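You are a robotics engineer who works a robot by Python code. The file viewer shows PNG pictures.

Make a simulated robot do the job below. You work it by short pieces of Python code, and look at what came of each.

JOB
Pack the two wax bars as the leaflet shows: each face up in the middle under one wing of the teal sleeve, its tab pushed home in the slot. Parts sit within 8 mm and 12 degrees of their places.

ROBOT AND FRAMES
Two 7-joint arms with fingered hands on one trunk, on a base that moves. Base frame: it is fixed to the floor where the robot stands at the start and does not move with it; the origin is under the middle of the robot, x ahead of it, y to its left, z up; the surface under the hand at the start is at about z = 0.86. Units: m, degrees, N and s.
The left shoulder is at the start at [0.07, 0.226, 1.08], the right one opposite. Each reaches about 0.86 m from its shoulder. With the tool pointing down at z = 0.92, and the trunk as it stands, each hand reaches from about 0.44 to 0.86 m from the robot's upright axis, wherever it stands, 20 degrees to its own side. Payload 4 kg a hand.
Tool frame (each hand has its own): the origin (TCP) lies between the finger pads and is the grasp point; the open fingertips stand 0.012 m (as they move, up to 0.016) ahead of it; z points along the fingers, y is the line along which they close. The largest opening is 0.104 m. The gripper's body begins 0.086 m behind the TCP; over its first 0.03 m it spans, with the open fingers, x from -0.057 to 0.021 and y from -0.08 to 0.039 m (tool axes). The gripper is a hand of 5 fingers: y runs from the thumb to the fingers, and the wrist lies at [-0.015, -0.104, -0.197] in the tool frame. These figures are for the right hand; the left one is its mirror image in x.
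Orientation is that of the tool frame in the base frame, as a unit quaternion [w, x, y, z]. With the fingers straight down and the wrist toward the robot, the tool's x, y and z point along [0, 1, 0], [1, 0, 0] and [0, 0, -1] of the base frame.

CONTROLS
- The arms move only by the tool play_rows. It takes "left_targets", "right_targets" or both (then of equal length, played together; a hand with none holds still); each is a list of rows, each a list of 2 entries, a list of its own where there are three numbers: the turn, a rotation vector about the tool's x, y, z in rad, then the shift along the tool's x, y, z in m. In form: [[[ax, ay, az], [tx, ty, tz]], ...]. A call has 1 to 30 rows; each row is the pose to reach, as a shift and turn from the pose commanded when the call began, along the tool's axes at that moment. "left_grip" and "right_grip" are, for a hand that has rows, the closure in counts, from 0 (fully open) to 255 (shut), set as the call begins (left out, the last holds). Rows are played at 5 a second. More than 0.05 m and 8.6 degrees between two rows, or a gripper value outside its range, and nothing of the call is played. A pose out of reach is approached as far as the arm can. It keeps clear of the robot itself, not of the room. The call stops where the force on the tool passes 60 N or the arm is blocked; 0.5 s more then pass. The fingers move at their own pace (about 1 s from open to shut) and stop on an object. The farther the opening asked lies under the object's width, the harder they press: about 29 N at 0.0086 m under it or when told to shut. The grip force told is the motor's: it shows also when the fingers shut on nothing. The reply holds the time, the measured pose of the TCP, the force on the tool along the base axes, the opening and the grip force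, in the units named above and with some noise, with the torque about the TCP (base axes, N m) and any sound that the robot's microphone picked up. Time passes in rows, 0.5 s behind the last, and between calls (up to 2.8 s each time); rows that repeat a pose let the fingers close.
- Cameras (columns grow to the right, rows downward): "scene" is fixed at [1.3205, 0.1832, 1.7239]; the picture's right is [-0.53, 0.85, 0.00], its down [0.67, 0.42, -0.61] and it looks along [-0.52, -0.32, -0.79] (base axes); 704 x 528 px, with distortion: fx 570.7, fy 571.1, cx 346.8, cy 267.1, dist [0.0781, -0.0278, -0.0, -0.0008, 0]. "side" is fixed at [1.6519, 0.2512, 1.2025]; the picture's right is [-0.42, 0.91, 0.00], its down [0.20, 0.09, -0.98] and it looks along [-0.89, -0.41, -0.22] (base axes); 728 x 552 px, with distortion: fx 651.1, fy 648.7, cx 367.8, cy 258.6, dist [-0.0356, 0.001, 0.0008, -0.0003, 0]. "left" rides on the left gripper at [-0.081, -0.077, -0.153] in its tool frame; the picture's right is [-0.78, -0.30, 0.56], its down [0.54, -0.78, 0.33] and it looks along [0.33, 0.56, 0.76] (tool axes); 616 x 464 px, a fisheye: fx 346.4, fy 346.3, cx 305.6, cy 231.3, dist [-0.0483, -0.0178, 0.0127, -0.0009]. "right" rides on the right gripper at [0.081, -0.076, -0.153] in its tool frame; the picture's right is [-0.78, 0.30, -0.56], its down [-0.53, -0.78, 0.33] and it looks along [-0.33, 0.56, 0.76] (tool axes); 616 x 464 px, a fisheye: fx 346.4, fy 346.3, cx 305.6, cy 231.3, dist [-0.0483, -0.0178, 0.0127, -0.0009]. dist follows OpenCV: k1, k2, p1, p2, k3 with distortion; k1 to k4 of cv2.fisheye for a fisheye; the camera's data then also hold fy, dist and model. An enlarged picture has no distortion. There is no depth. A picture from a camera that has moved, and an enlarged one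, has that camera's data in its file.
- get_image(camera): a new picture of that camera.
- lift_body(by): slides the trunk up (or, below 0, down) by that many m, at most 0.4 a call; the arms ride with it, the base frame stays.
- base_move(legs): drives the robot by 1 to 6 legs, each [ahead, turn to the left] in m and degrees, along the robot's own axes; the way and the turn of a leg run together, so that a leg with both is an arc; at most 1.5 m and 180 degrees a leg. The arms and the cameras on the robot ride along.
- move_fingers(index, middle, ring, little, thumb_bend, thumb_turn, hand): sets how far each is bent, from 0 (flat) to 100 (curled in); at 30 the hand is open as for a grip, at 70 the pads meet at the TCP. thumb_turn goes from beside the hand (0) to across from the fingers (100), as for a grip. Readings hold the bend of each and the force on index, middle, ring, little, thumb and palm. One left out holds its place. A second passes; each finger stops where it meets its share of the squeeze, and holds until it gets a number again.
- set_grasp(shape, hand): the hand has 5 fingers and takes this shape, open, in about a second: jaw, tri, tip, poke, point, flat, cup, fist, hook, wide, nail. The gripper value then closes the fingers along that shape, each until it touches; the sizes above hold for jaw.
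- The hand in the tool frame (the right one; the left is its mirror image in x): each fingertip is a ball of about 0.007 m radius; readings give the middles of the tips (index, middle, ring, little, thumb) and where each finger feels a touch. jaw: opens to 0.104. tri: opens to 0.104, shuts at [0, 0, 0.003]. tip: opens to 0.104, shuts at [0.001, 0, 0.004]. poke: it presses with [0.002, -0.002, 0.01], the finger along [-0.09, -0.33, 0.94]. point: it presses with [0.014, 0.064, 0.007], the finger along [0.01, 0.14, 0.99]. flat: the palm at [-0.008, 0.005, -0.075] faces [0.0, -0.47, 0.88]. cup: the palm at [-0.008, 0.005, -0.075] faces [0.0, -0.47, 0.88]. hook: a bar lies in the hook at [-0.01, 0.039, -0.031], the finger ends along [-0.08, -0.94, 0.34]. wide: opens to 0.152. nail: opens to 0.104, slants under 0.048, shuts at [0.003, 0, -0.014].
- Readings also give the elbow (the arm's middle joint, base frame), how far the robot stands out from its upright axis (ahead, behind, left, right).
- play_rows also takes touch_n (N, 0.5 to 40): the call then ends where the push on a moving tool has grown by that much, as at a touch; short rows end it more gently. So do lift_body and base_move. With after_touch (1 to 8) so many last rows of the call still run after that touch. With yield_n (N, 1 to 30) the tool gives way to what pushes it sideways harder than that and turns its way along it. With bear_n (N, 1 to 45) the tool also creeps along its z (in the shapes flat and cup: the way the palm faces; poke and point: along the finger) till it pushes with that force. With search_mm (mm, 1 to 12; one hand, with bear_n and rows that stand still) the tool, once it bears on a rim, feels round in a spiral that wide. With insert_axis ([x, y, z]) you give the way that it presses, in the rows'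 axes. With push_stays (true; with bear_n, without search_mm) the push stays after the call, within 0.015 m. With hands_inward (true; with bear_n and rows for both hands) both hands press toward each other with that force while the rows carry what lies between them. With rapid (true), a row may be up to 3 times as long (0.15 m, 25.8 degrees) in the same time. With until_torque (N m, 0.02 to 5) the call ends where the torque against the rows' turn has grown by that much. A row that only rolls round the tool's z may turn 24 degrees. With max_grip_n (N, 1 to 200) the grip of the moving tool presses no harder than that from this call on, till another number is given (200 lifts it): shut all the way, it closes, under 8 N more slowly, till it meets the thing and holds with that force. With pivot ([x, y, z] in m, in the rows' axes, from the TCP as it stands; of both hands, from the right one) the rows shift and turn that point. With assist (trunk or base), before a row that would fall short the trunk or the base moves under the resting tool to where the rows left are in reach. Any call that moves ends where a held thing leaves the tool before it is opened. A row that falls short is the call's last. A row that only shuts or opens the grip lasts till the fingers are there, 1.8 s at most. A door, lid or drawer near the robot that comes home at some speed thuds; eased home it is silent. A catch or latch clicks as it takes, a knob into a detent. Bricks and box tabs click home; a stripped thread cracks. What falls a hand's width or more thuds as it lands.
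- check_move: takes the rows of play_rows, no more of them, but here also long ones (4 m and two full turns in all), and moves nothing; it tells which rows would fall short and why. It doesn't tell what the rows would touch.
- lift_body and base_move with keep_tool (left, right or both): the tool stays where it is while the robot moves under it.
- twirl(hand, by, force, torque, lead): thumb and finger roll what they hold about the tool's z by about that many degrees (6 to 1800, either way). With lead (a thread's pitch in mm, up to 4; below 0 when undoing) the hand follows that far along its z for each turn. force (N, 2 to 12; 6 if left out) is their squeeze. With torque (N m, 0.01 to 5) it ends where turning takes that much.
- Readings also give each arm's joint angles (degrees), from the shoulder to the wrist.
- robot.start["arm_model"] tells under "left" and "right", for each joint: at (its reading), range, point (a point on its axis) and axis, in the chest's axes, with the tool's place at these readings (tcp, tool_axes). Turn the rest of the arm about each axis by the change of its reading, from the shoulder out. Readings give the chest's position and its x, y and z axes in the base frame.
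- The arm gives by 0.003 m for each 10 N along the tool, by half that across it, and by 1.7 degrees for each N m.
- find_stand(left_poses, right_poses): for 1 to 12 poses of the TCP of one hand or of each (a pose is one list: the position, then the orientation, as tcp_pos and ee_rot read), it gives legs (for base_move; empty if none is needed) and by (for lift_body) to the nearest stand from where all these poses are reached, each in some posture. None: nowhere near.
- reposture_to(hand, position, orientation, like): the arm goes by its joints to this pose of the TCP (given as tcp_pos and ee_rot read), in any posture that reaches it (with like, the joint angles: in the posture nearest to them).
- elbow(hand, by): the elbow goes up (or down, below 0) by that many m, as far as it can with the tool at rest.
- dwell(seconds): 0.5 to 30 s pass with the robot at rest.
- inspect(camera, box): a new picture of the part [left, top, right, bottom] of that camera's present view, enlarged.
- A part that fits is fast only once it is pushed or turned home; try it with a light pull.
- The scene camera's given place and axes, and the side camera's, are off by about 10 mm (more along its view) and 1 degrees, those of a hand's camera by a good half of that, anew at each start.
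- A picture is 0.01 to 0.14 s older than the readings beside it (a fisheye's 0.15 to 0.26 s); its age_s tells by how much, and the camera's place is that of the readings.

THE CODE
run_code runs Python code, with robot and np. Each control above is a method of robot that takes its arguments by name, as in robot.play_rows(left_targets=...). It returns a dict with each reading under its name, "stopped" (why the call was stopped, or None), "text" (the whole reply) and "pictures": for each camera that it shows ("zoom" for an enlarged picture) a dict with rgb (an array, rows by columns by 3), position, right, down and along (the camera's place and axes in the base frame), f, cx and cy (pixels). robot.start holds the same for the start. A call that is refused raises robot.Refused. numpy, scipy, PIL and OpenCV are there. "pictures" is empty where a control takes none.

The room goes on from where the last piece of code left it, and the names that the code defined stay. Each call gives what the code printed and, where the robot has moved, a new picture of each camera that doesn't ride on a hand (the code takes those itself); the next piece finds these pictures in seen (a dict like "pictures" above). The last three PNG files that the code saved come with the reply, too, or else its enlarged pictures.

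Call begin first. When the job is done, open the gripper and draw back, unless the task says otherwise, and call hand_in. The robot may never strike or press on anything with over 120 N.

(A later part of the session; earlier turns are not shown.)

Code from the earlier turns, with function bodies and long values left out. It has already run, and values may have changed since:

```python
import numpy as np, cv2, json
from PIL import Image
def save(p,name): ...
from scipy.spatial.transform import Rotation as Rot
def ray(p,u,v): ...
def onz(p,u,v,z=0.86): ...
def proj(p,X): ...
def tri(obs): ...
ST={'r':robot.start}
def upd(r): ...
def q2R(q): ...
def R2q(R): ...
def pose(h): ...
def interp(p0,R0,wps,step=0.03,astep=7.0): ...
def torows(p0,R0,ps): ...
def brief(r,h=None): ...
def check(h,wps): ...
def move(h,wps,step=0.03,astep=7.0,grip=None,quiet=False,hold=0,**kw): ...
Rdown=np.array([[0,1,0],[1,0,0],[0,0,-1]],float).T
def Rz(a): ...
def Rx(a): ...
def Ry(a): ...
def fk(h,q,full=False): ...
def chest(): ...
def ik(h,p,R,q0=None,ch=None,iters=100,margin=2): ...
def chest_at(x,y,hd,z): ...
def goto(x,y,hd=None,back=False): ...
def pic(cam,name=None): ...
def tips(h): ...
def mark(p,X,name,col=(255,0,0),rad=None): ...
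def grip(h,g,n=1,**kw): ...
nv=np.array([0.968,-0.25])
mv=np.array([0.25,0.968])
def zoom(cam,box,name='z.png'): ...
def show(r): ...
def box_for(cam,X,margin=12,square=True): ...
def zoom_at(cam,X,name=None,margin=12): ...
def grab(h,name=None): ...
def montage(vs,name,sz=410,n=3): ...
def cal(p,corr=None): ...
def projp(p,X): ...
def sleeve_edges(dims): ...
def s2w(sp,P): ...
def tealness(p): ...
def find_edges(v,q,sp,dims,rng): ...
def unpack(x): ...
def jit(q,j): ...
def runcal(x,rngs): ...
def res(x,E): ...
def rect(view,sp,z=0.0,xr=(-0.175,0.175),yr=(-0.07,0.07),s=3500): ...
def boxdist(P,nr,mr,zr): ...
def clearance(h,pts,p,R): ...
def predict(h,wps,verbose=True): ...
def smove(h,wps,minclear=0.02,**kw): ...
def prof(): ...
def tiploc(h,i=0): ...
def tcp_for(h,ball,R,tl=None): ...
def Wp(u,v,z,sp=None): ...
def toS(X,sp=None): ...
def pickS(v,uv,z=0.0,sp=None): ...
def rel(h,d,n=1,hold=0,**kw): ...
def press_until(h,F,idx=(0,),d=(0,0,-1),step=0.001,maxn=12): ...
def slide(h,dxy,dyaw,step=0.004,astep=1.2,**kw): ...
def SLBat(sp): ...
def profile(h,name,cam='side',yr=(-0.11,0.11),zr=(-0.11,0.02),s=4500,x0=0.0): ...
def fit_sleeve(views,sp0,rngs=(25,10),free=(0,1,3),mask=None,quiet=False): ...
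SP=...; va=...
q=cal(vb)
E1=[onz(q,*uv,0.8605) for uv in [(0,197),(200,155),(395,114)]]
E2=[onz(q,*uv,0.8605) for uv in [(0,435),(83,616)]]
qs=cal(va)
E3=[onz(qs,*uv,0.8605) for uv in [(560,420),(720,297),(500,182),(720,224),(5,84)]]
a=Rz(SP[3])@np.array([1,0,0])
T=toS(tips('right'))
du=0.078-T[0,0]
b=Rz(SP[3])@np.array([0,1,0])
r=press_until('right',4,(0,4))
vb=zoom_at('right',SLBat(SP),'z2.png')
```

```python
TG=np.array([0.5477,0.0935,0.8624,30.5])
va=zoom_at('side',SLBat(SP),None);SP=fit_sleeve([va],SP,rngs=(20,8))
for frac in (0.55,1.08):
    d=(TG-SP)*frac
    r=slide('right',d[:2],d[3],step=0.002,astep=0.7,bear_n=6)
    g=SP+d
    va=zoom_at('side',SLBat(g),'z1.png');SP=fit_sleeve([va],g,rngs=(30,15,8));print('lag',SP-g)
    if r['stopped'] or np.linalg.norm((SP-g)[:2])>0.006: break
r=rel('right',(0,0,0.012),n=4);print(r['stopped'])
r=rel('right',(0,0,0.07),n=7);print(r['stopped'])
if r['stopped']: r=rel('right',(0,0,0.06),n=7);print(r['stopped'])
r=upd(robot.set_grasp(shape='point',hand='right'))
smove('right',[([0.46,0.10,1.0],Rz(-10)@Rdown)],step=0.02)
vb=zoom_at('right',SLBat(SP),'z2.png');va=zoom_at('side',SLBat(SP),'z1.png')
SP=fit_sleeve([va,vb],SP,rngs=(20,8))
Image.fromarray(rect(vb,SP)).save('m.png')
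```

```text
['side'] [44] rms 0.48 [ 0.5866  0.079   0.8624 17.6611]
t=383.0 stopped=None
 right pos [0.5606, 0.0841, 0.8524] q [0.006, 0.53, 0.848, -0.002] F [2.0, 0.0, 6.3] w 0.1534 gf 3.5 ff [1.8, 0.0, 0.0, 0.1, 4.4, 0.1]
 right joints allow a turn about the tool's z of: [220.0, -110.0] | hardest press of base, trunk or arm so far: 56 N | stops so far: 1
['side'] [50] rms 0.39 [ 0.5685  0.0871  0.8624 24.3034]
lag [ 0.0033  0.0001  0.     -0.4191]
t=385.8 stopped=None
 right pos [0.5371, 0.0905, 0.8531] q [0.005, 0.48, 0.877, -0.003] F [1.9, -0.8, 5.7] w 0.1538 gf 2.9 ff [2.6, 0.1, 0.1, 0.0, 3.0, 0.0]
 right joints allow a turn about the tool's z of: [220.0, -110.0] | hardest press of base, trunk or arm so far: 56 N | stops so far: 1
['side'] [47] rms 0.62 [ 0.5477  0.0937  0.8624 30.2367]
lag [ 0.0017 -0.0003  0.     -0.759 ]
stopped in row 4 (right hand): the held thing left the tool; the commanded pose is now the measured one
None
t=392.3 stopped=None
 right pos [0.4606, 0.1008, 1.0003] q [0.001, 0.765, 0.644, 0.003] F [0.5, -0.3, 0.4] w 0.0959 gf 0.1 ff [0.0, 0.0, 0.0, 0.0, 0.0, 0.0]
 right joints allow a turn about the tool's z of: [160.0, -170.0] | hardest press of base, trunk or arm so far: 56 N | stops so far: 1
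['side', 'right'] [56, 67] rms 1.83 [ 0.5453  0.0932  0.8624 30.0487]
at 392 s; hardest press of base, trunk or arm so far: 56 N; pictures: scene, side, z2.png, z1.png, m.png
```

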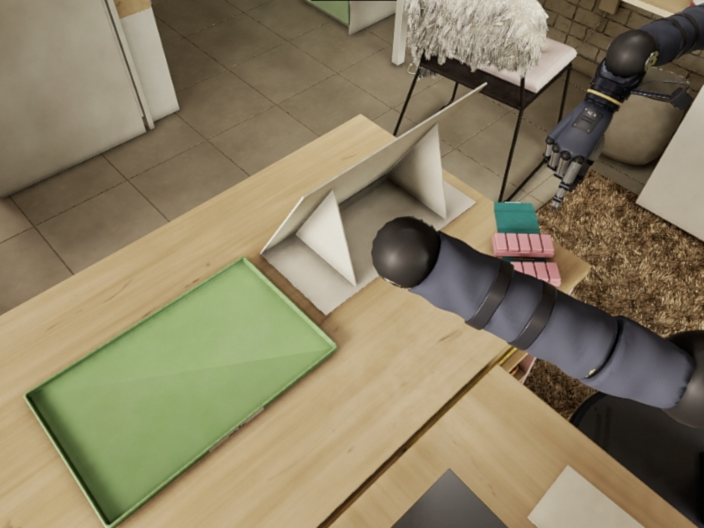

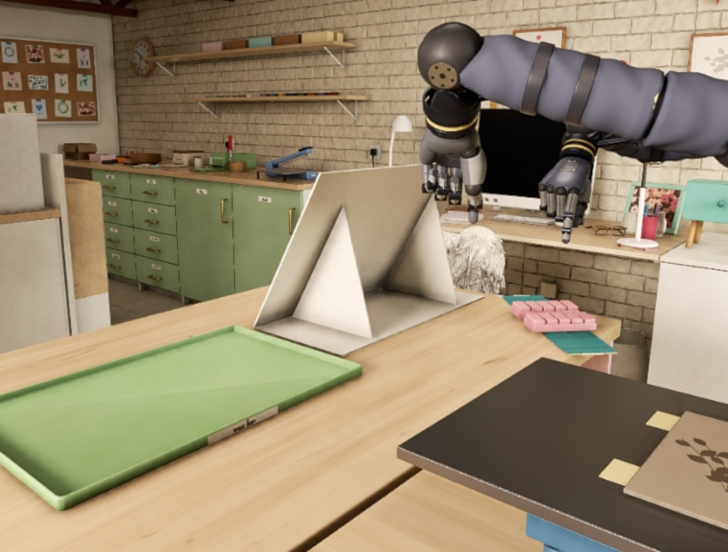

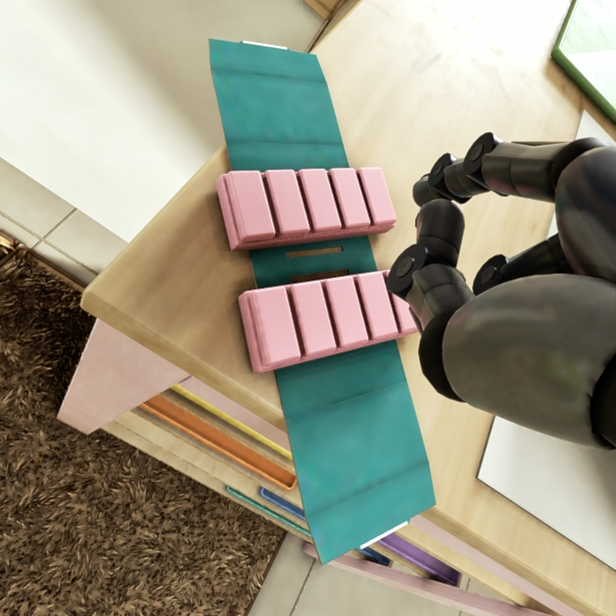

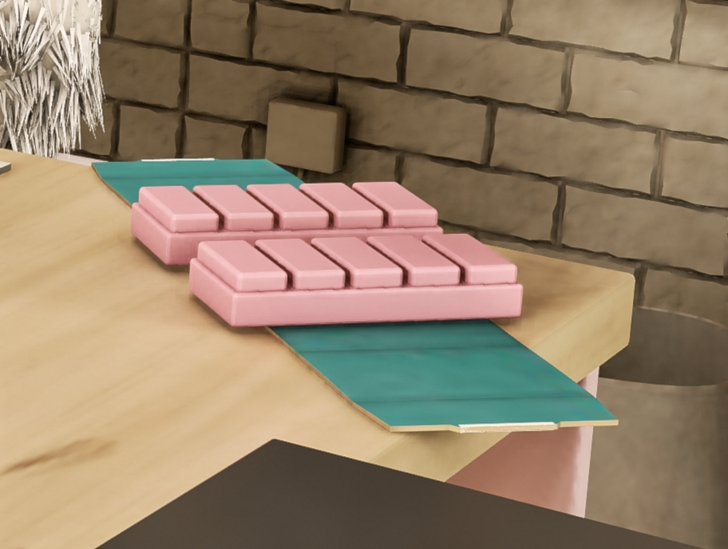

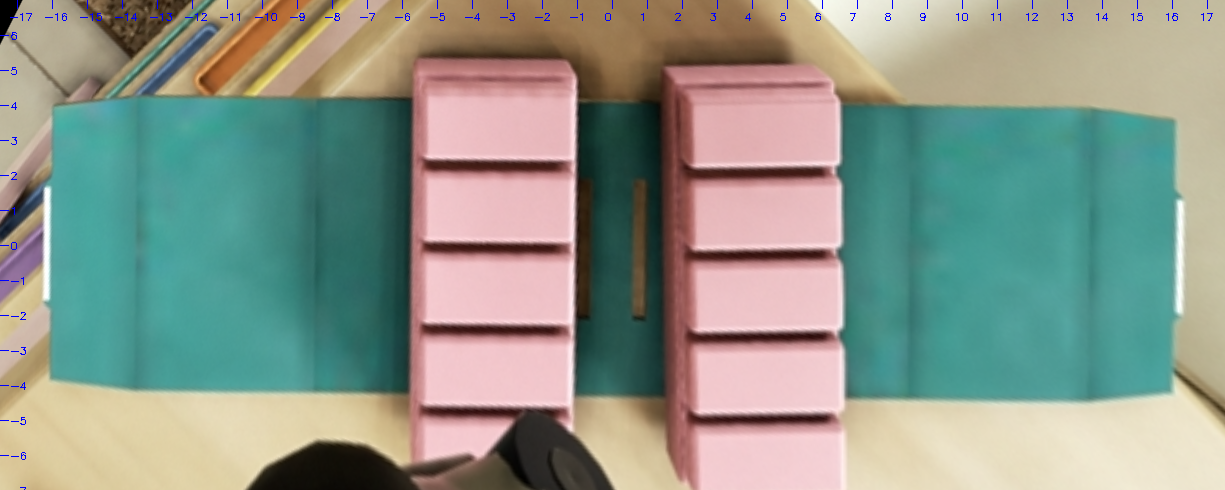

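```python
r=upd(robot.lift_body(by=0.2));print(r['stopped'],r['left_elbow'],r['right_elbow'],r['left_tcp_pos'],r['right_tcp_pos'])
smove('right',[([0.42,0.12,1.27],Rz(0)@Rdown)],quiet=True)
smove('left',[([0.80,0.08,1.27],Rz(-160)@Rdown)],quiet=True)
r=upd(robot.base_move(legs=[[-0.13,0]]));print(r['stopped'],r['robot x, y, heading'])
r=goto(0.268,0.575,-60);r=upd(robot.dwell(seconds=1));brief(r);print(r['left_elbow'],r['right_elbow'],r['chest position'],r['chest axes'])
```

```text
None [0.9001, 0.325, 1.3901] [0.067, 0.2174, 1.3409] [0.8598, 0.0164, 1.2679] [0.4612, 0.098, 1.1996]
None [0.4289, 0.729, -77.6]
[[0, -58.65524809800024], [0.2227213730201931, 0], [0, 76.25524809800027]] None [0.267, 0.5758, -59.5]
t=408.7 stopped=None
 left pos [0.7594, 0.185, 1.2691] q [0.001, 0.898, -0.44, -0.001] F [0.6, -0.3, -0.7] w 0.0 gf 0.0 ff [0.0, 0.1, 0.0, 0.0, 0.1, 0.0]
 right pos [0.3853, 0.1073, 1.272] q [0.0, 0.587, 0.809, -0.004] F [-0.6, 0.5, -0.2] w 0.0959 gf 0.1 ff [0.1, 0.0, 0.0, 0.0, 0.0, 0.0]
 hardest press of base, trunk or arm so far: 56 N | stops so far: 1
[0.8094, 0.5232, 1.3506] [-0.0101, 0.0926, 1.3676] [0.2736, 0.5759, 1.4106] [[0.506, -0.8625, -0.0012], [0.8625, 0.506, -0.004], [0.004, 0.0009, 1.0]]
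at 409 s; hardest press of base, trunk or arm so far: 56 N; pictures: scene, side
```

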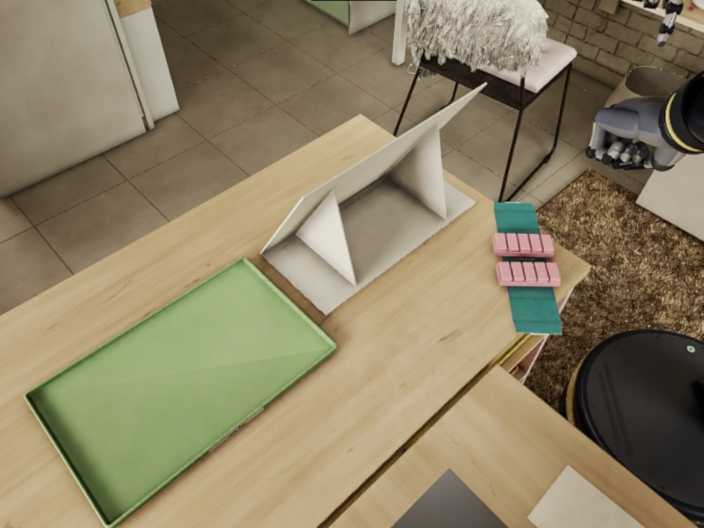

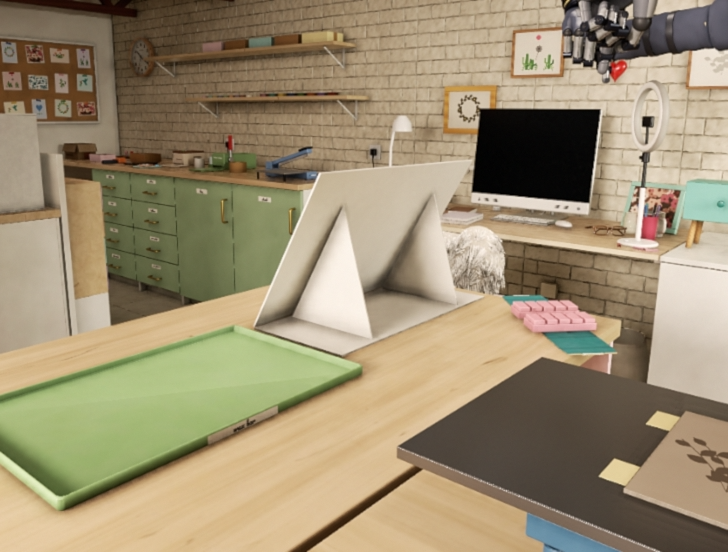

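```python
va=zoom_at('side',SLBat(SP),None);vc=zoom_at('scene',SLBat(SP),'z1.png')
fit_sleeve([va],SP,rngs=(20,8));fit_sleeve([vc],SP,rngs=(20,8));SP=fit_sleeve([va,vc],SP,rngs=(20,8))
r=upd(robot.lift_body(by=-0.21));r=upd(robot.dwell(seconds=1));print(r['stopped'],r['left_tcp_pos'],r['right_tcp_pos'],r['chest position'],r['chest axes'])
def Rw(s,role,tilt=0,yaw=0):
    # tool y points inward for the pusher, outward for the holder; tilt>0 makes the finger steeper
    d=-s if role=='push' else s
    base=SP[3]+(0 if d>0 else -180)
    return Rz(base+yaw)@Rdown@Rot.from_euler('x',tilt,degrees=True).as_matrix()
def Ww(s,w,v,z): return Wp(s*w,v,z)
def toW(s,X):
    a=toS(X).copy();a[:,0]*=s;return a
s=-1
r=upd(robot.move_fingers(index=0,hand='right'));r=upd(robot.dwell(seconds=0.8));print(r['right_fingertips'],r['left_fingertips'])
RP=Rw(s,'push',-12);RH=Rw(s,'hold',3)
for h,R,pts_ in (('right',RP,[(0.19,0,0.08),(0.19,0,-0.012),(0.13,0,0.02),(0.06,0,0.07),(0.012,0,0.033)]),('left',RH,[(0.106,-0.005,0.1),(0.106,-0.005,0.007)])):
    for k in range(1,len(pts_)+1): predict(h,[(tcp_for(h,Ww(s,*p_),R),R) for p_ in pts_[:k]])
```

```text
['side'] [54] rms 0.49 [ 0.546   0.0938  0.8624 30.3614]
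['scene'] [62] rms 0.34 [ 0.546   0.094   0.8624 30.3864]
['side', 'scene'] [55, 62] rms 0.44 [ 0.546   0.0939  0.8624 30.3689]
None [0.7556, 0.1842, 1.0613] [0.3818, 0.1049, 1.061] [0.2695, 0.5749, 1.204] [[0.5058, -0.8626, -0.0012], [0.8626, 0.5058, -0.0016], [0.002, -0.0002, 1.0]]
[[0.0097, 0.0866, -0.0127], [-0.0096, -0.0073, -0.0579], [-0.0254, -0.0092, -0.0622], [-0.0371, -0.0102, -0.0672], [0.0171, 0.0309, -0.0271]] [[-0.0139, 0.063, 0.0001], [0.0102, -0.0068, -0.0586], [0.0249, -0.0092, -0.0633], [0.0366, -0.0099, -0.0671], [-0.0176, 0.0302, -0.027]]
right pred elbow [0.004 0.103 1.098] q [ 62.  50. -62.  67. 121. -80. -83.] err 0.0000 {'press': 0.736, 'bed': 0.638, 'stand': 0.101, 'rib': 0.168}
right pred elbow [0.026 0.11  1.062] q [ 56.  45. -63.  57. 120. -76. -94.] err 0.0000 {'press': 0.736, 'bed': 0.638, 'stand': 0.101, 'rib': 0.161}
right pred elbow [0.03  0.106 1.069] q [ 58.  45. -65.  68. 118. -71. -83.] err 0.0000 {'press': 0.736, 'bed': 0.638, 'stand': 0.068, 'rib': 0.118}
right pred elbow [0.051 0.096 1.082] q [ 63.  42. -66.  76. 114. -67. -69.] err 0.0000 {'press': 0.736, 'bed': 0.593, 'stand': 0.03, 'rib': 0.077}
right pred elbow [0.081 0.099 1.063] q [ 60.  36. -68.  75. 111. -62. -68.] err 0.0000 {'press': 0.701, 'bed': 0.546, 'stand': 0.028, 'rib': 0.044}
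left pred elbow [0.703 0.381 1.114] q [ 75.  12. -68.  69.  90. -74. -39.] err 0.0000 {'press': 0.166, 'bed': 0.254, 'stand': 0.11, 'rib': 0.123}
left pred elbow [0.692 0.389 1.07 ] q [ 67.  11. -71.  65.  87. -67. -45.] err 0.0000 {'press': 0.166, 'bed': 0.254, 'stand': 0.11, 'rib': 0.078}
at 415 s; hardest press of base, trunk or arm so far: 56 N; pictures: scene, side, z1.png
```

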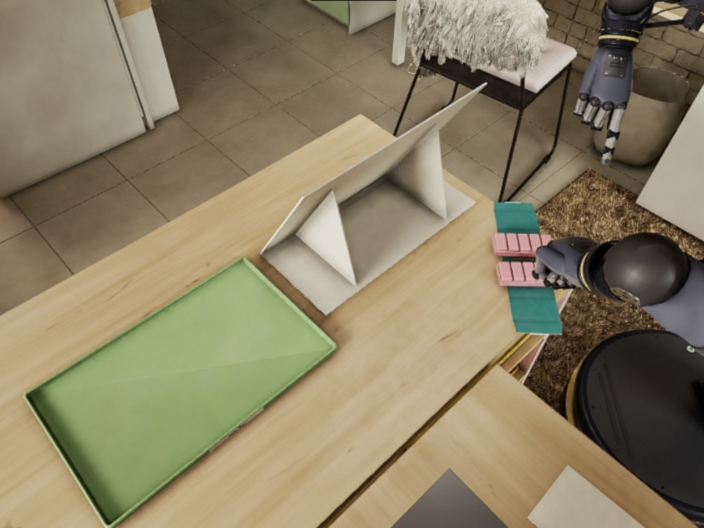

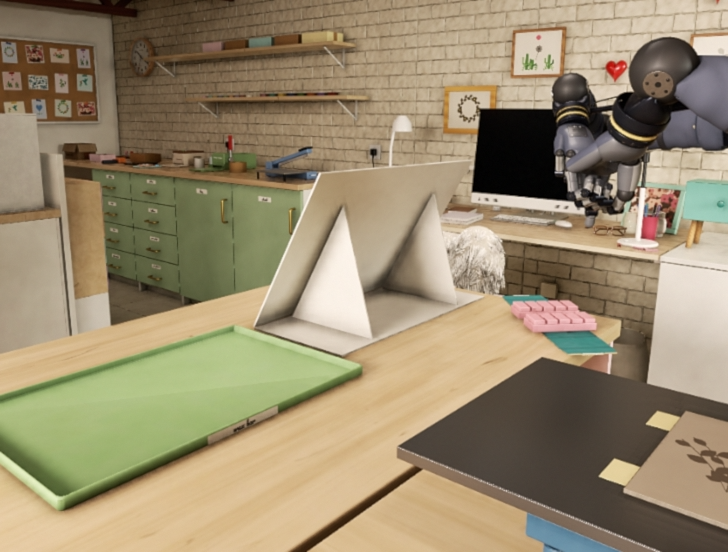

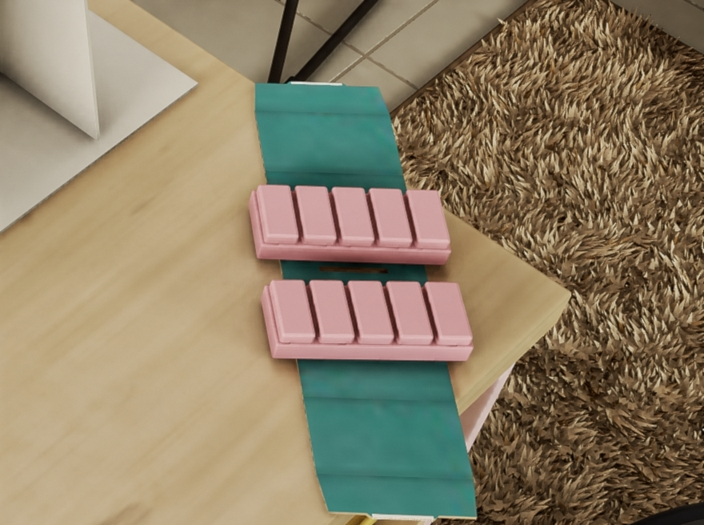

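```python
def Rw(s,role,tilt=0,yaw=15):
    d=-s if role=='push' else s
    base=SP[3]+(-yaw if d>0 else -180+yaw)
    return Rz(base)@Rdown@Rot.from_euler('x',tilt,degrees=True).as_matrix()
r=upd(robot.dwell(seconds=0.5));print(r['right_fingertips'][0])
RP=Rw(s,'push',-12);RH=Rw(s,'hold',3)
def tipmove(h,pts_,R,s=s,tl=None,**kw):
    tl=tiploc(h) if tl is None else tl
    r=smove(h,[(tcp_for(h,Ww(s,*p_),R,tl),R) for p_ in pts_],quiet=True,**kw)
    print(h,'tip',toW(s,tips(h)[0])[0],'F',r[h+'_contact_force'],'ff',r[h+'_finger forces'],r['stopped'] or '',[l for l in r['text'].split('\n') if 'sound' in l or 'heard' in l or 'click' in l]);return r
tipmove('right',[(0.20,0.0,0.08)],RP,step=0.025)
tipmove('right',[(0.19,0.0,-0.014)],RP,step=0.012)
tipmove('left',[(0.106,-0.005,0.09)],RH,step=0.025)
tipmove('left',[(0.106,-0.005,0.013)],RH,step=0.01,hold=1)
print(toW(s,tips('left')))
def WB(s,w0=-0.02,w1=0.18,z1=0.04): return np.array([Ww(s,w,v,z) for w in(w0,w1) for v in(-0.05,0.05) for z in(-0.01,z1)])
vl=zoom_at('left',WB(s,0.05),'z1.png',5);vr=zoom_at('right',WB(s,0.05),'z2.png',5)
```

```text
[0.0107, 0.0872, -0.0142]
right tip [ 0.1925 -0.0008  0.0956] F [-0.2, -0.1, 0.0] ff [0.0, 0.0, 0.0, 0.0, 0.0, 0.0]  []
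right tip [ 0.1907  0.0014 -0.0148] F [-0.2, -0.7, -0.7] ff [0.1, 0.1, 0.0, 0.0, 0.0, 0.0]  []
left tip [ 0.1053 -0.0064  0.0893] F [-0.3, -0.4, -1.2] ff [0.1, 0.1, 0.0, 0.0, 0.1, 0.1]  []
left tip [ 0.1054 -0.0041  0.0125] F [0.2, -0.3, -0.7] ff [0.0, 0.0, 0.0, 0.0, 0.0, 0.1]  []
[[ 0.1054 -0.0041  0.0125]
 [ 0.0349 -0.0099  0.0749]
 [ 0.0291 -0.0235  0.0798]
 [ 0.0256 -0.0347  0.0837]
 [ 0.0761  0.0077  0.0413]]
at 426 s; hardest press of base, trunk or arm so far: 56 N; pictures: scene, side, z1.png, z2.png
```

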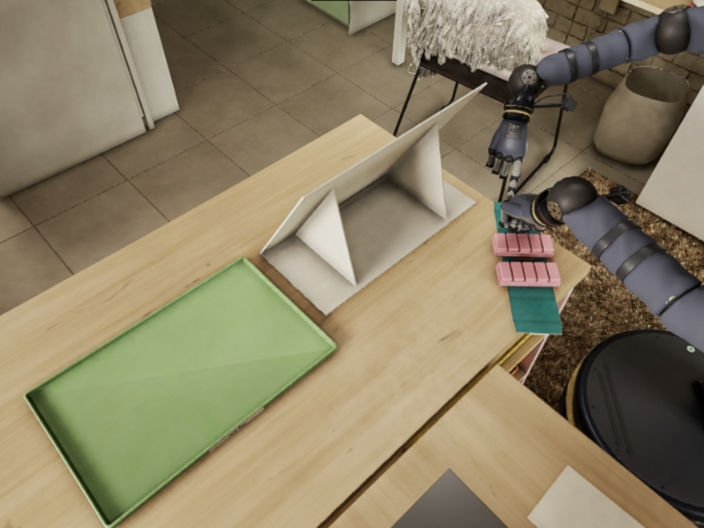

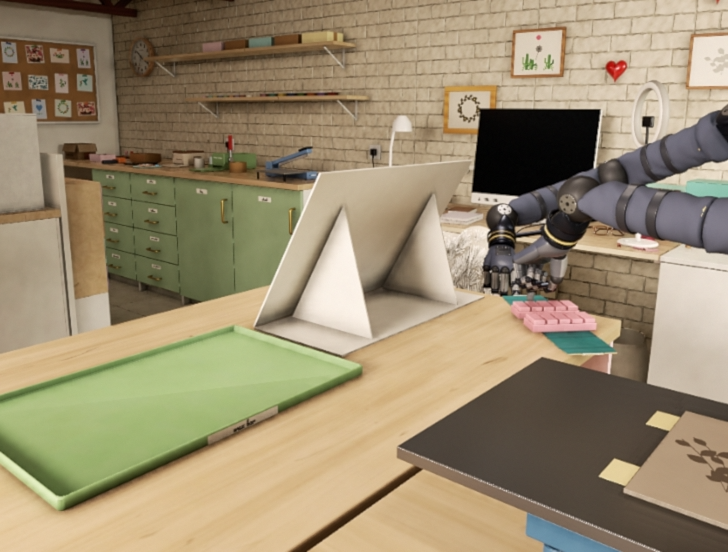

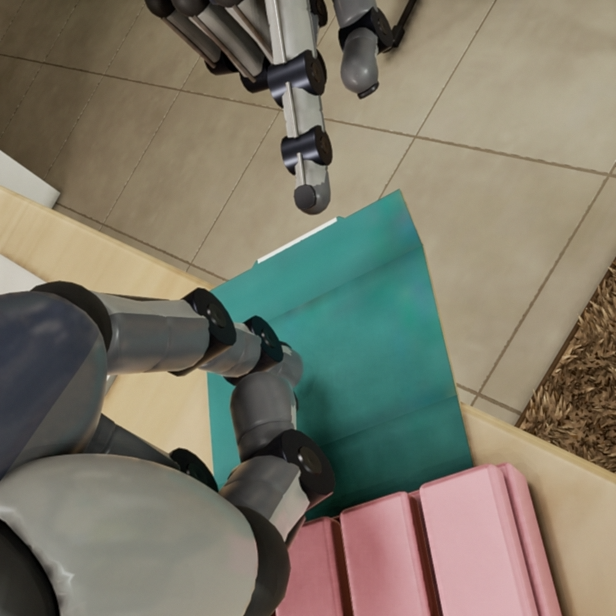

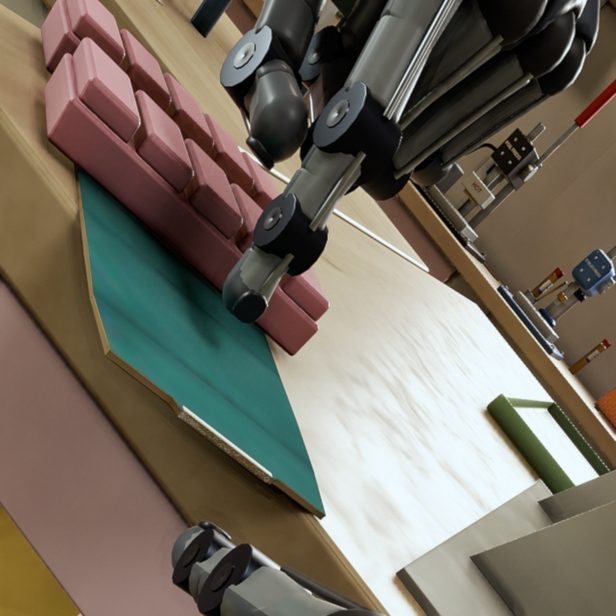

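```python
def upright(v,X,size=616,pts=None,lines=None):
    q=cal(v);X=np.atleast_2d(X);c=X.mean(0);al=c-q['position'];al/=np.linalg.norm(al);ri=np.cross(al,[0,0,1]);ri/=np.linalg.norm(ri);dn=np.cross(al,ri)
    w=dict(position=q['position'],along=al,right=ri,down=dn,f=1.0,cx=0,cy=0);uv=projp(w,X);lo,hi=uv.min(0),uv.max(0);f=size/(hi-lo).max();m=(lo+hi)/2
    w.update(f=f,cx=size/2-f*m[0],cy=size/2-f*m[1])
    G=np.stack(np.meshgrid(np.arange(size),np.arange(size)),-1).reshape(-1,2).astype(float)
    D=al+np.outer((G[:,0]-w['cx'])/f,ri)+np.outer((G[:,1]-w['cy'])/f,dn)
    uv=projp(q,q['position']+D).reshape(size,size,2).astype(np.float32)
    w['rgb']=cv2.remap(np.asarray(v['rgb']).astype(np.uint8),uv[...,0],uv[...,1],cv2.INTER_CUBIC)
    return w
def draw(w,lines,col=(255,255,0)):
    im=w['rgb'].copy()
    for L in lines:
        uv=projp(w,np.array(L));cv2.polylines(im,[np.round(uv*16).astype(np.int32)],False,col,1,cv2.LINE_AA,4)
    return im
UV={}
def look(X,cs=('left','right'),name='m.png',lines=None,size=616):
    ims=[]
    for c in cs:
        v=zoom_at(c,X,None,3);w=upright(v,X,size);UV[c]=w;UV[c+'_raw']=v
        ims.append(draw(w,lines) if lines else w['rgb'])
    Image.fromarray(np.hstack(ims)).save(name)
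H3=np.array([0.1355,-0.001])
def arc(hinge,rho,delta,th):
    t=np.radians(th);p=hinge+rho*np.array([np.cos(t),np.sin(t)])+delta*np.array([np.sin(t),-np.cos(t)]);return (p[0],0.0,p[1])
r=upd(robot.move_fingers(index=0,hand='right'));r=upd(robot.dwell(seconds=1));print(r['right_fingertips'][0],r['right_bend'])
r=press_until('left',6);print(toW(s,tips('left')[0]),r.get('left_touch'))
tipmove('right',[(0.175,0,-0.017),(0.157,0,-0.017)],RP,step=0.005)
for th in (0,15,30,45):
    r=tipmove('right',[arc(H3,0.020,0.0095,t) for t in(th-7.5,th)],RP,step=0.002,hold=2);print('   ',th,r.get('right_mean force'),r.get('right_touch',[0])[0],r['left_finger forces'][0])
look(WB(s,0.07,0.17,0.03))
```

```text
[0.0126, 0.0981, -0.0256] [0.0, 100.0, 100.0, 100.0, 99.0, 87.0]
press 12 [0.511, 0.0729, 0.8698] [6.6, 0.0, 0.1, 0.0, 0.0, 0.0] [-0.1, 0.7, 6.6] None
[[ 0.1052 -0.0035  0.005 ]] [[-0.0144, 0.0667, 0.0051], None, None, None, None]
right tip [ 0.1575 -0.0024 -0.0181] F [0.5, 0.1, 0.4] ff [0.0, 0.0, 0.1, 0.0, 0.0, 0.0]  []
right tip [ 0.1547 -0.0011 -0.0067] F [-1.7, -0.8, -1.3] ff [1.7, 0.0, 0.0, 0.0, 0.0, 0.0]  []
    0 [-0.3, -0.37, -0.94] [0.0123, 0.0963, -0.042] 6.5
right tip [ 0.1599  0.0013 -0.0128] F [-0.6, 0.1, 0.2] ff [0.1, 0.1, 0.0, 0.1, 0.0, 0.0]  []
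    15 [-0.31, -0.1, -0.56] 0 6.6
right tip [ 0.156  -0.0006  0.0036] F [-0.2, -0.6, -1.8] ff [1.5, 0.0, 0.0, 0.0, 0.0, 0.0]  []
    30 [-0.69, -0.39, -2.11] [0.0139, 0.1042, -0.0283] 5.5
right tip [ 0.1597 -0.0005  0.0034] F [-0.8, -0.3, 0.1] ff [0.3, 0.0, 0.0, 0.0, 0.0, 0.1]  []
    45 [-0.73, -0.4, -1.07] [0.0149, 0.0982, -0.0283] 6.6
at 449 s; hardest press of base, trunk or arm so far: 56 N; pictures: scene, side, m.png
```

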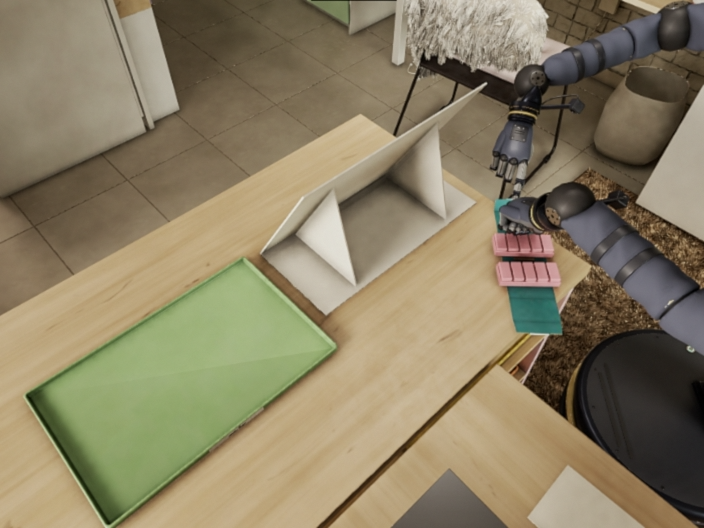

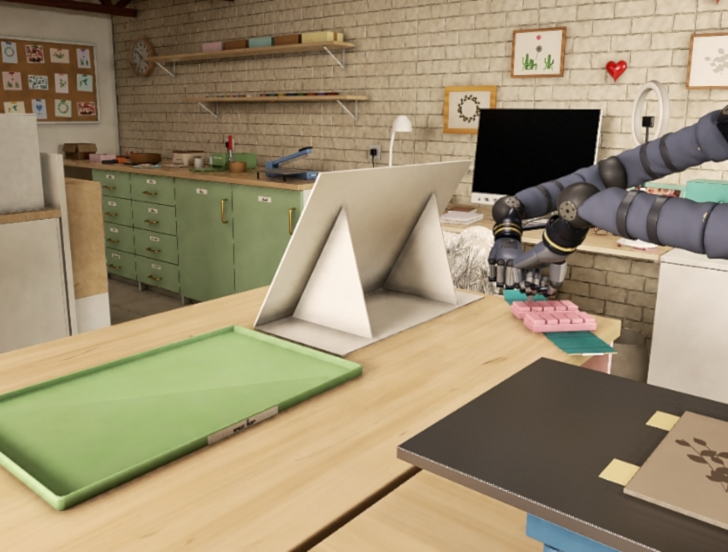

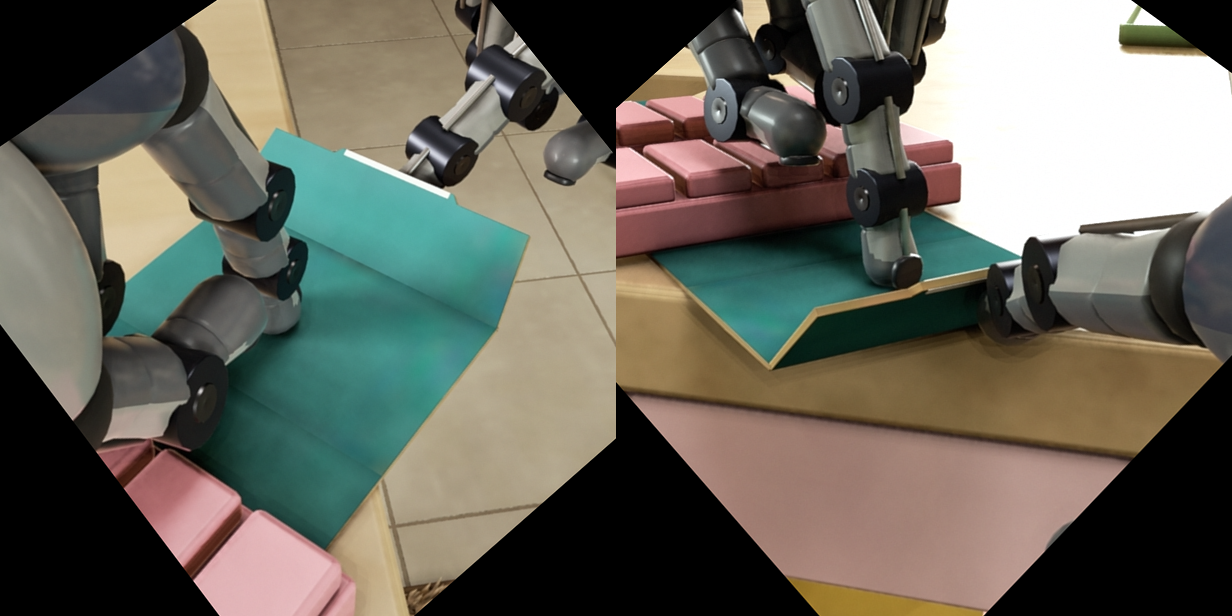

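```python
for i in range(3):
    r=upd(robot.dwell(seconds=0.5));print(r['right_tcp_pos'],r['right_ee_rot'],r['right_fingertips'][0],r['right_bend'][0],toW(s,tips('right')[0]),r['right_mean force'],r['right_finger forces'][0],r['chest position'])
def wingpts(s,a1,a2,a3,v):
    p=np.array([0.060,0.0]);out=[p.copy()];t=0
    for L,a_ in((0.0245,a1),(0.051,a2),(0.0242,a3)):
        t+=np.radians(a_);p=p+L*np.array([np.cos(t),np.sin(t)]);out.append(p.copy())
    vs=[v,v,v,v*0.0777/0.0838]
    return np.array([Ww(s,q[0],vv,q[1]) for q,vv in zip(out,vs)])
def pickplane(w,uv,v,s):
    o,d=ray(w,*uv);n=Rz(SP[3])@np.array([0,1,0]);t=(v-(o-SP[:3])@n)/(d@n);return toW(s,o+t*d)[0]
a=pickplane(UV['right'],(770-616,362),0.0419,s);b=pickplane(UV['right'],(813-616,308),0.0388,s);print(a,b,np.degrees(np.arctan2(b[2]-a[2],b[0]-a[0])))
a=pickplane(UV['left'],(497,327),0.0419,s);b=pickplane(UV['left'],(529,236),0.0388,s);print(a,b,np.degrees(np.arctan2(b[2]-a[2],b[0]-a[0])))
for k in range(2):
    r=rel('right',Rz(SP[3])@np.array([s*0.008,0,-0.006]),n=4,hold=1);print(r['right_tcp_pos'],r['right_fingertips'][0],toW(s,tips('right')[0]),r['right_finger forces'][0])
look(WB(s,0.07,0.17,0.03))
```

```text
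[0.3279, -0.019, 0.8237] [0.067, 0.605, 0.789, 0.084] [0.0119, 0.0995, -0.0271] 0.0 [[0.1539 0.0003 0.009 ]] [-0.45, -0.61, -0.66] 2.1 [0.2699, 0.5745, 1.1999]
[0.3276, -0.0194, 0.8243] [0.066, 0.605, 0.789, 0.083] [0.0094, 0.0956, -0.0246] 0.0 [[ 0.1581 -0.0015  0.0061]] [-0.3, -0.42, -1.2] 1.6 [0.2701, 0.5744, 1.1999]
[0.3272, -0.0189, 0.824] [0.066, 0.604, 0.79, 0.083] [0.0111, 0.0982, -0.0259] 0.0 [[0.1555 0.0004 0.0076]] [-1.02, -0.71, -1.24] 1.8 [0.2699, 0.5745, 1.1999]
[0.1414 0.0419 0.003 ] [0.1555 0.0388 0.0186] 48.008848376685
[0.1339 0.0419 0.0012] [0.1521 0.0388 0.0156] 38.301218217432876
[0.3212, -0.023, 0.8197] [0.0114, 0.0959, -0.0248] [[0.1646 0.0005 0.0017]] 0.0
[0.3142, -0.0275, 0.814] [0.0114, 0.0959, -0.0248] [[ 0.173   0.0001 -0.0039]] 0.0
at 454 s; hardest press of base, trunk or arm so far: 56 N; pictures: scene, side, m.png
```

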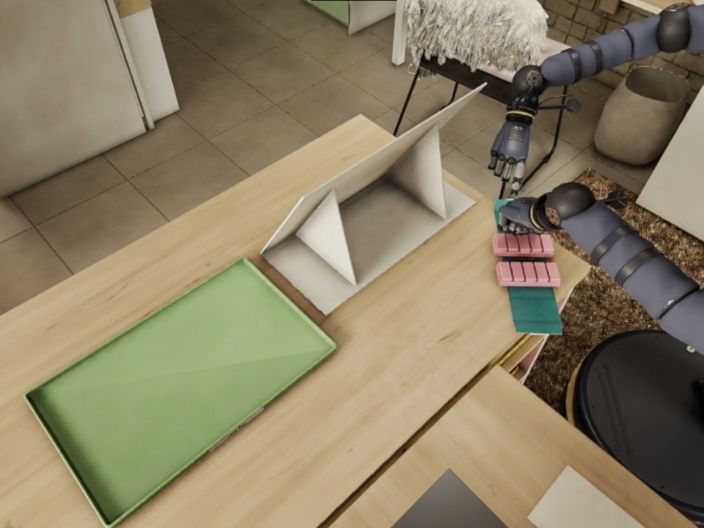

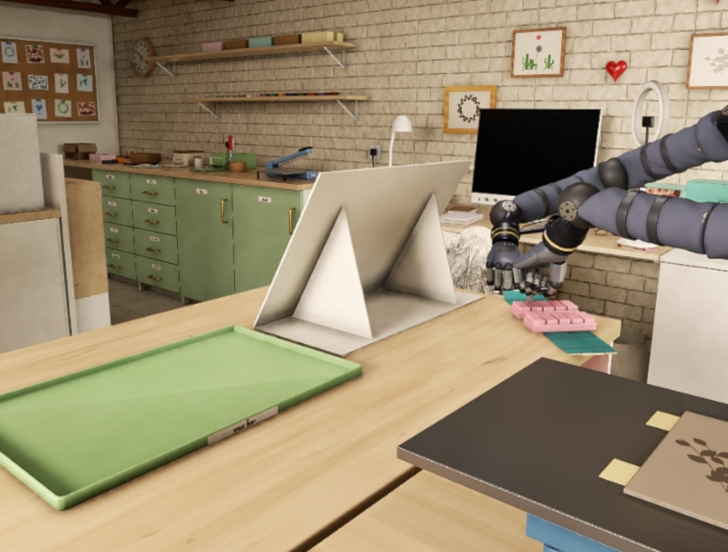

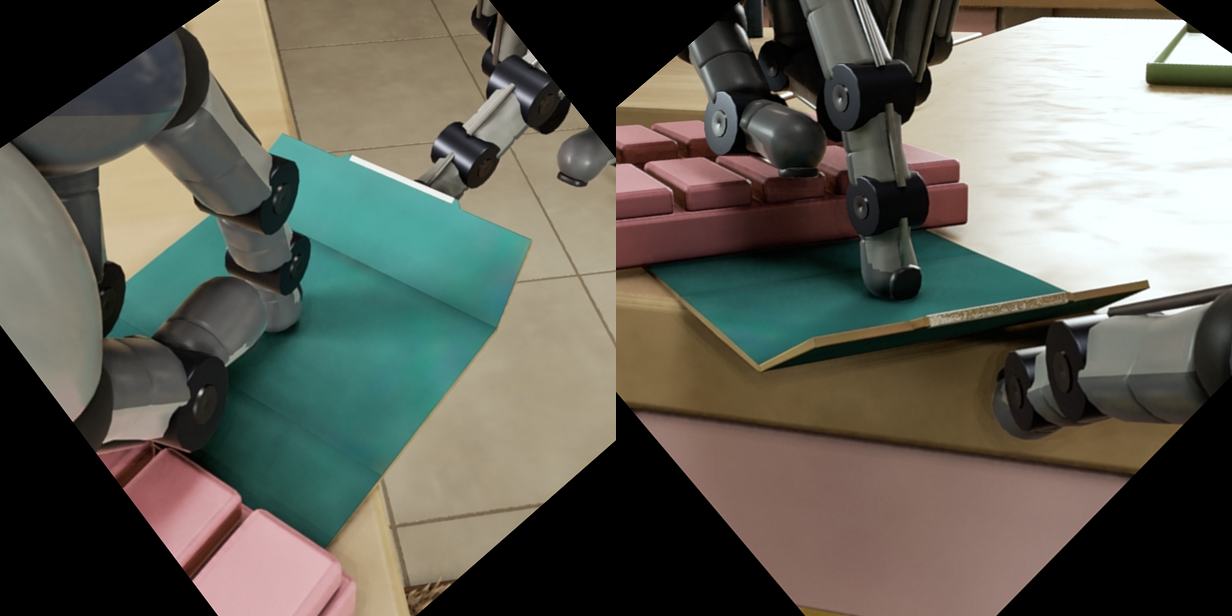

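```python
def triW(a,b,s=s,cs=('left','right')):
    X,e=tri([(UV[cs[0]],*a),(UV[cs[1]],b[0]-616,b[1])]);return toW(s,X)[0],round(e[0]*2,4)
def ang(a,b): return round(float(np.degrees(np.arctan2(b[2]-a[2],b[0]-a[0]))),1)
A_,e1=triW((497,327),(760,365));B_,e2=triW((531,240),(812,338));print(A_,e1,B_,e2,ang(A_,B_))
TL=np.array([0.0114,0.0959,-0.0248])
r=tipmove('right',[arc(H3,0.019,0.0095,t) for t in(30,45,60)],RP,tl=TL,step=0.002,hold=2);print(r.get('right_mean force'),r.get('right_touch',[0])[0])
r=tipmove('right',[arc(H3,0.018,0.0085,t) for t in(75,90,105)],RP,tl=TL,step=0.002,hold=2);print(r.get('right_mean force'),r.get('right_touch',[0])[0],r['left_finger forces'][0])
look(WB(s,0.07,0.17,0.03))
```

```text
[ 0.1364  0.0407 -0.0012] 0.0009 [0.1568 0.0378 0.0106] 0.0004 30.1
right tip [0.153  0.0008 0.0064] F [-0.6, -0.8, -2.2] ff [1.8, 0.0, 0.0, 0.0, 0.1, 0.1]  []
[-0.72, -0.55, -0.85] [0.0164, 0.1022, -0.0248]
right tip [0.1331 0.006  0.0327] F [0.0, -0.3, -0.1] ff [0.0, 0.0, 0.0, 0.0, 0.0, 0.0]  []
[-0.51, -0.84, 0.73] 0 6.5
at 461 s; hardest press of base, trunk or arm so far: 56 N; pictures: scene, side, m.png
```

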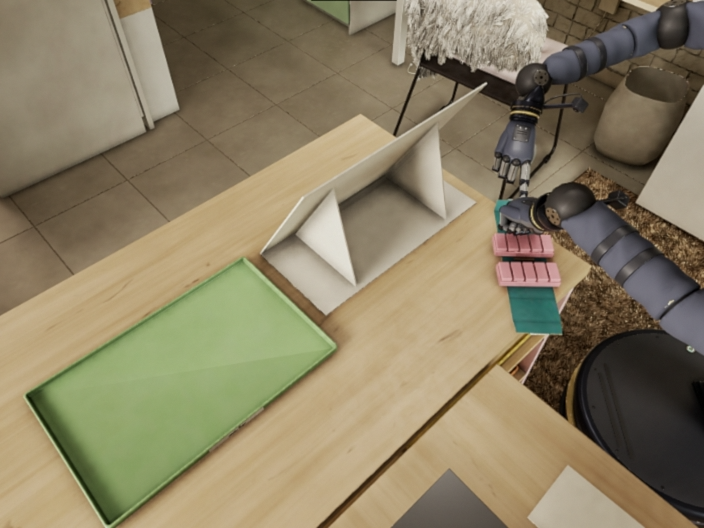

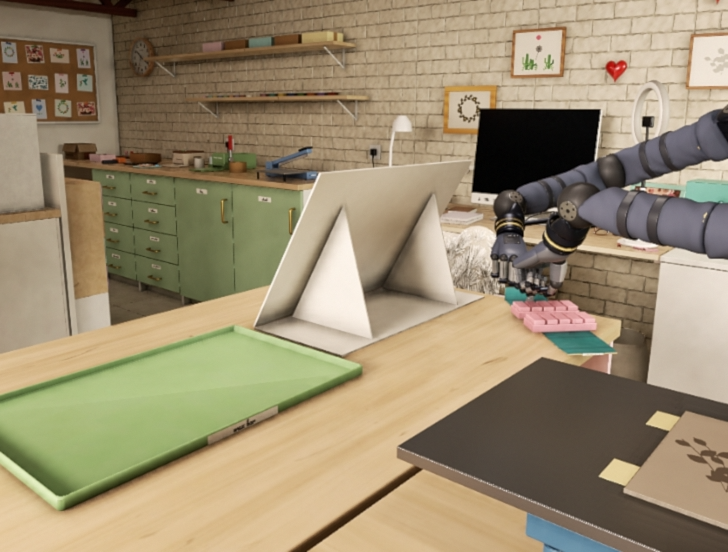

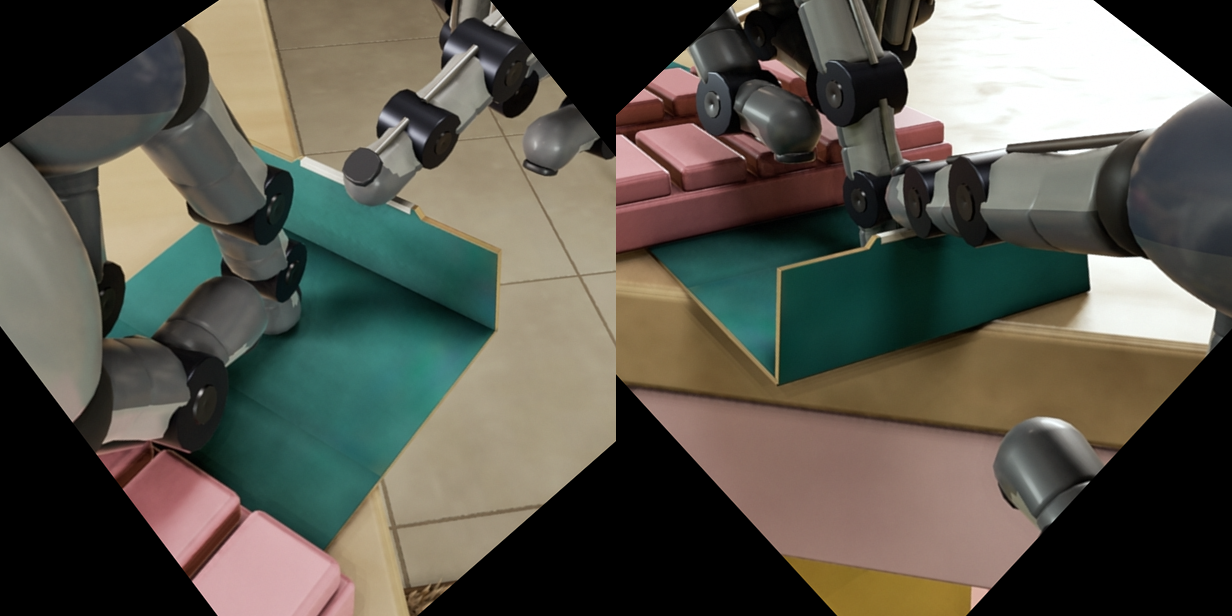

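```python
r=ST['r'];print(r['right_fingertips'][0],r['right_bend'],toW(s,pose('right')[0]+pose('right')[1]@TL))
for i in range(2):
    r=upd(robot.dwell(seconds=0.5));print(r['right_fingertips'][0],r['right_bend'][0],toW(s,tips('right')[0]),r['right_finger forces'][0])
A_,e1=triW((494,329),(776,381));B_,e2=triW((498,253),(779,269));print(A_,e1,B_,e2,ang(A_,B_))
```

```text
[0.0188, 0.1022, -0.0342] [0.0, 100.0, 100.0, 100.0, 99.0, 87.0] [[ 0.139  -0.      0.0222]]
[0.0122, 0.0956, -0.0249] 0.0 [[0.139  0.001  0.0221]] 0.3
[0.0129, 0.0959, -0.0242] 0.0 [[0.1387 0.0016 0.0213]] 0.3
[ 0.1358  0.0406 -0.002 ] 0.0001 [0.1351 0.0383 0.0225] 0.0 91.7
at 462 s; hardest press of base, trunk or arm so far: 56 N; pictures: scene, side
```

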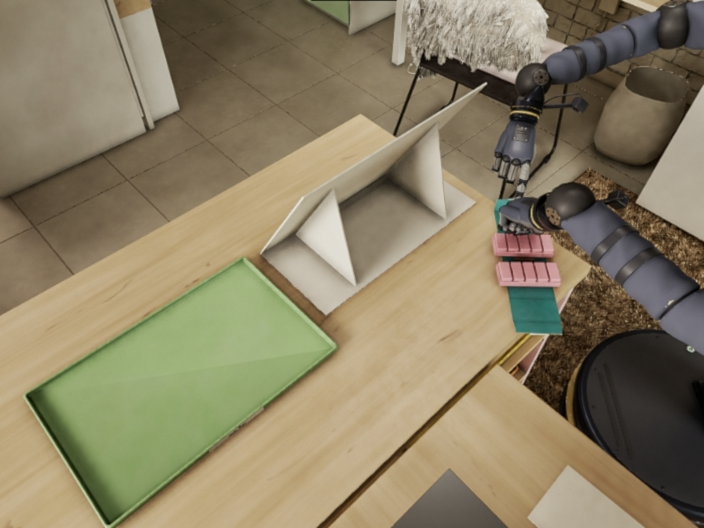

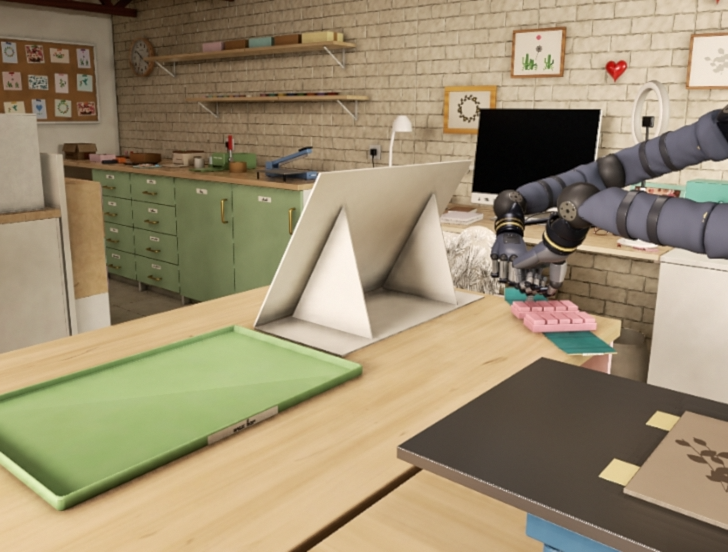

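```python
r=tipmove('right',[(0.155,0,0.024),(0.19,0,0.04)],RP,tl=TL,step=0.004)
r=upd(robot.set_grasp(shape='point',hand='right'));r=upd(robot.dwell(seconds=1));print(r['right_fingertips'][0])
RP=Rw(s,'push',-15)
r=tipmove('right',[(0.175,0,0.03)],RP,step=0.01,hold=2)
look(WB(s,0.07,0.17,0.03))
```

```text
right tip [ 0.1896 -0.0002  0.0397] F [-0.2, -0.4, 0.2] ff [0.0, 0.0, 0.0, 0.0, 0.0, 0.0]  []
[0.0143, 0.0621, 0.0]
right tip [0.1763 0.0009 0.0289] F [0.3, -0.7, 0.4] ff [0.0, 0.1, 0.0, 0.0, 0.0, 0.0]  []
at 469 s; hardest press of base, trunk or arm so far: 56 N; pictures: scene, side, m.png
```

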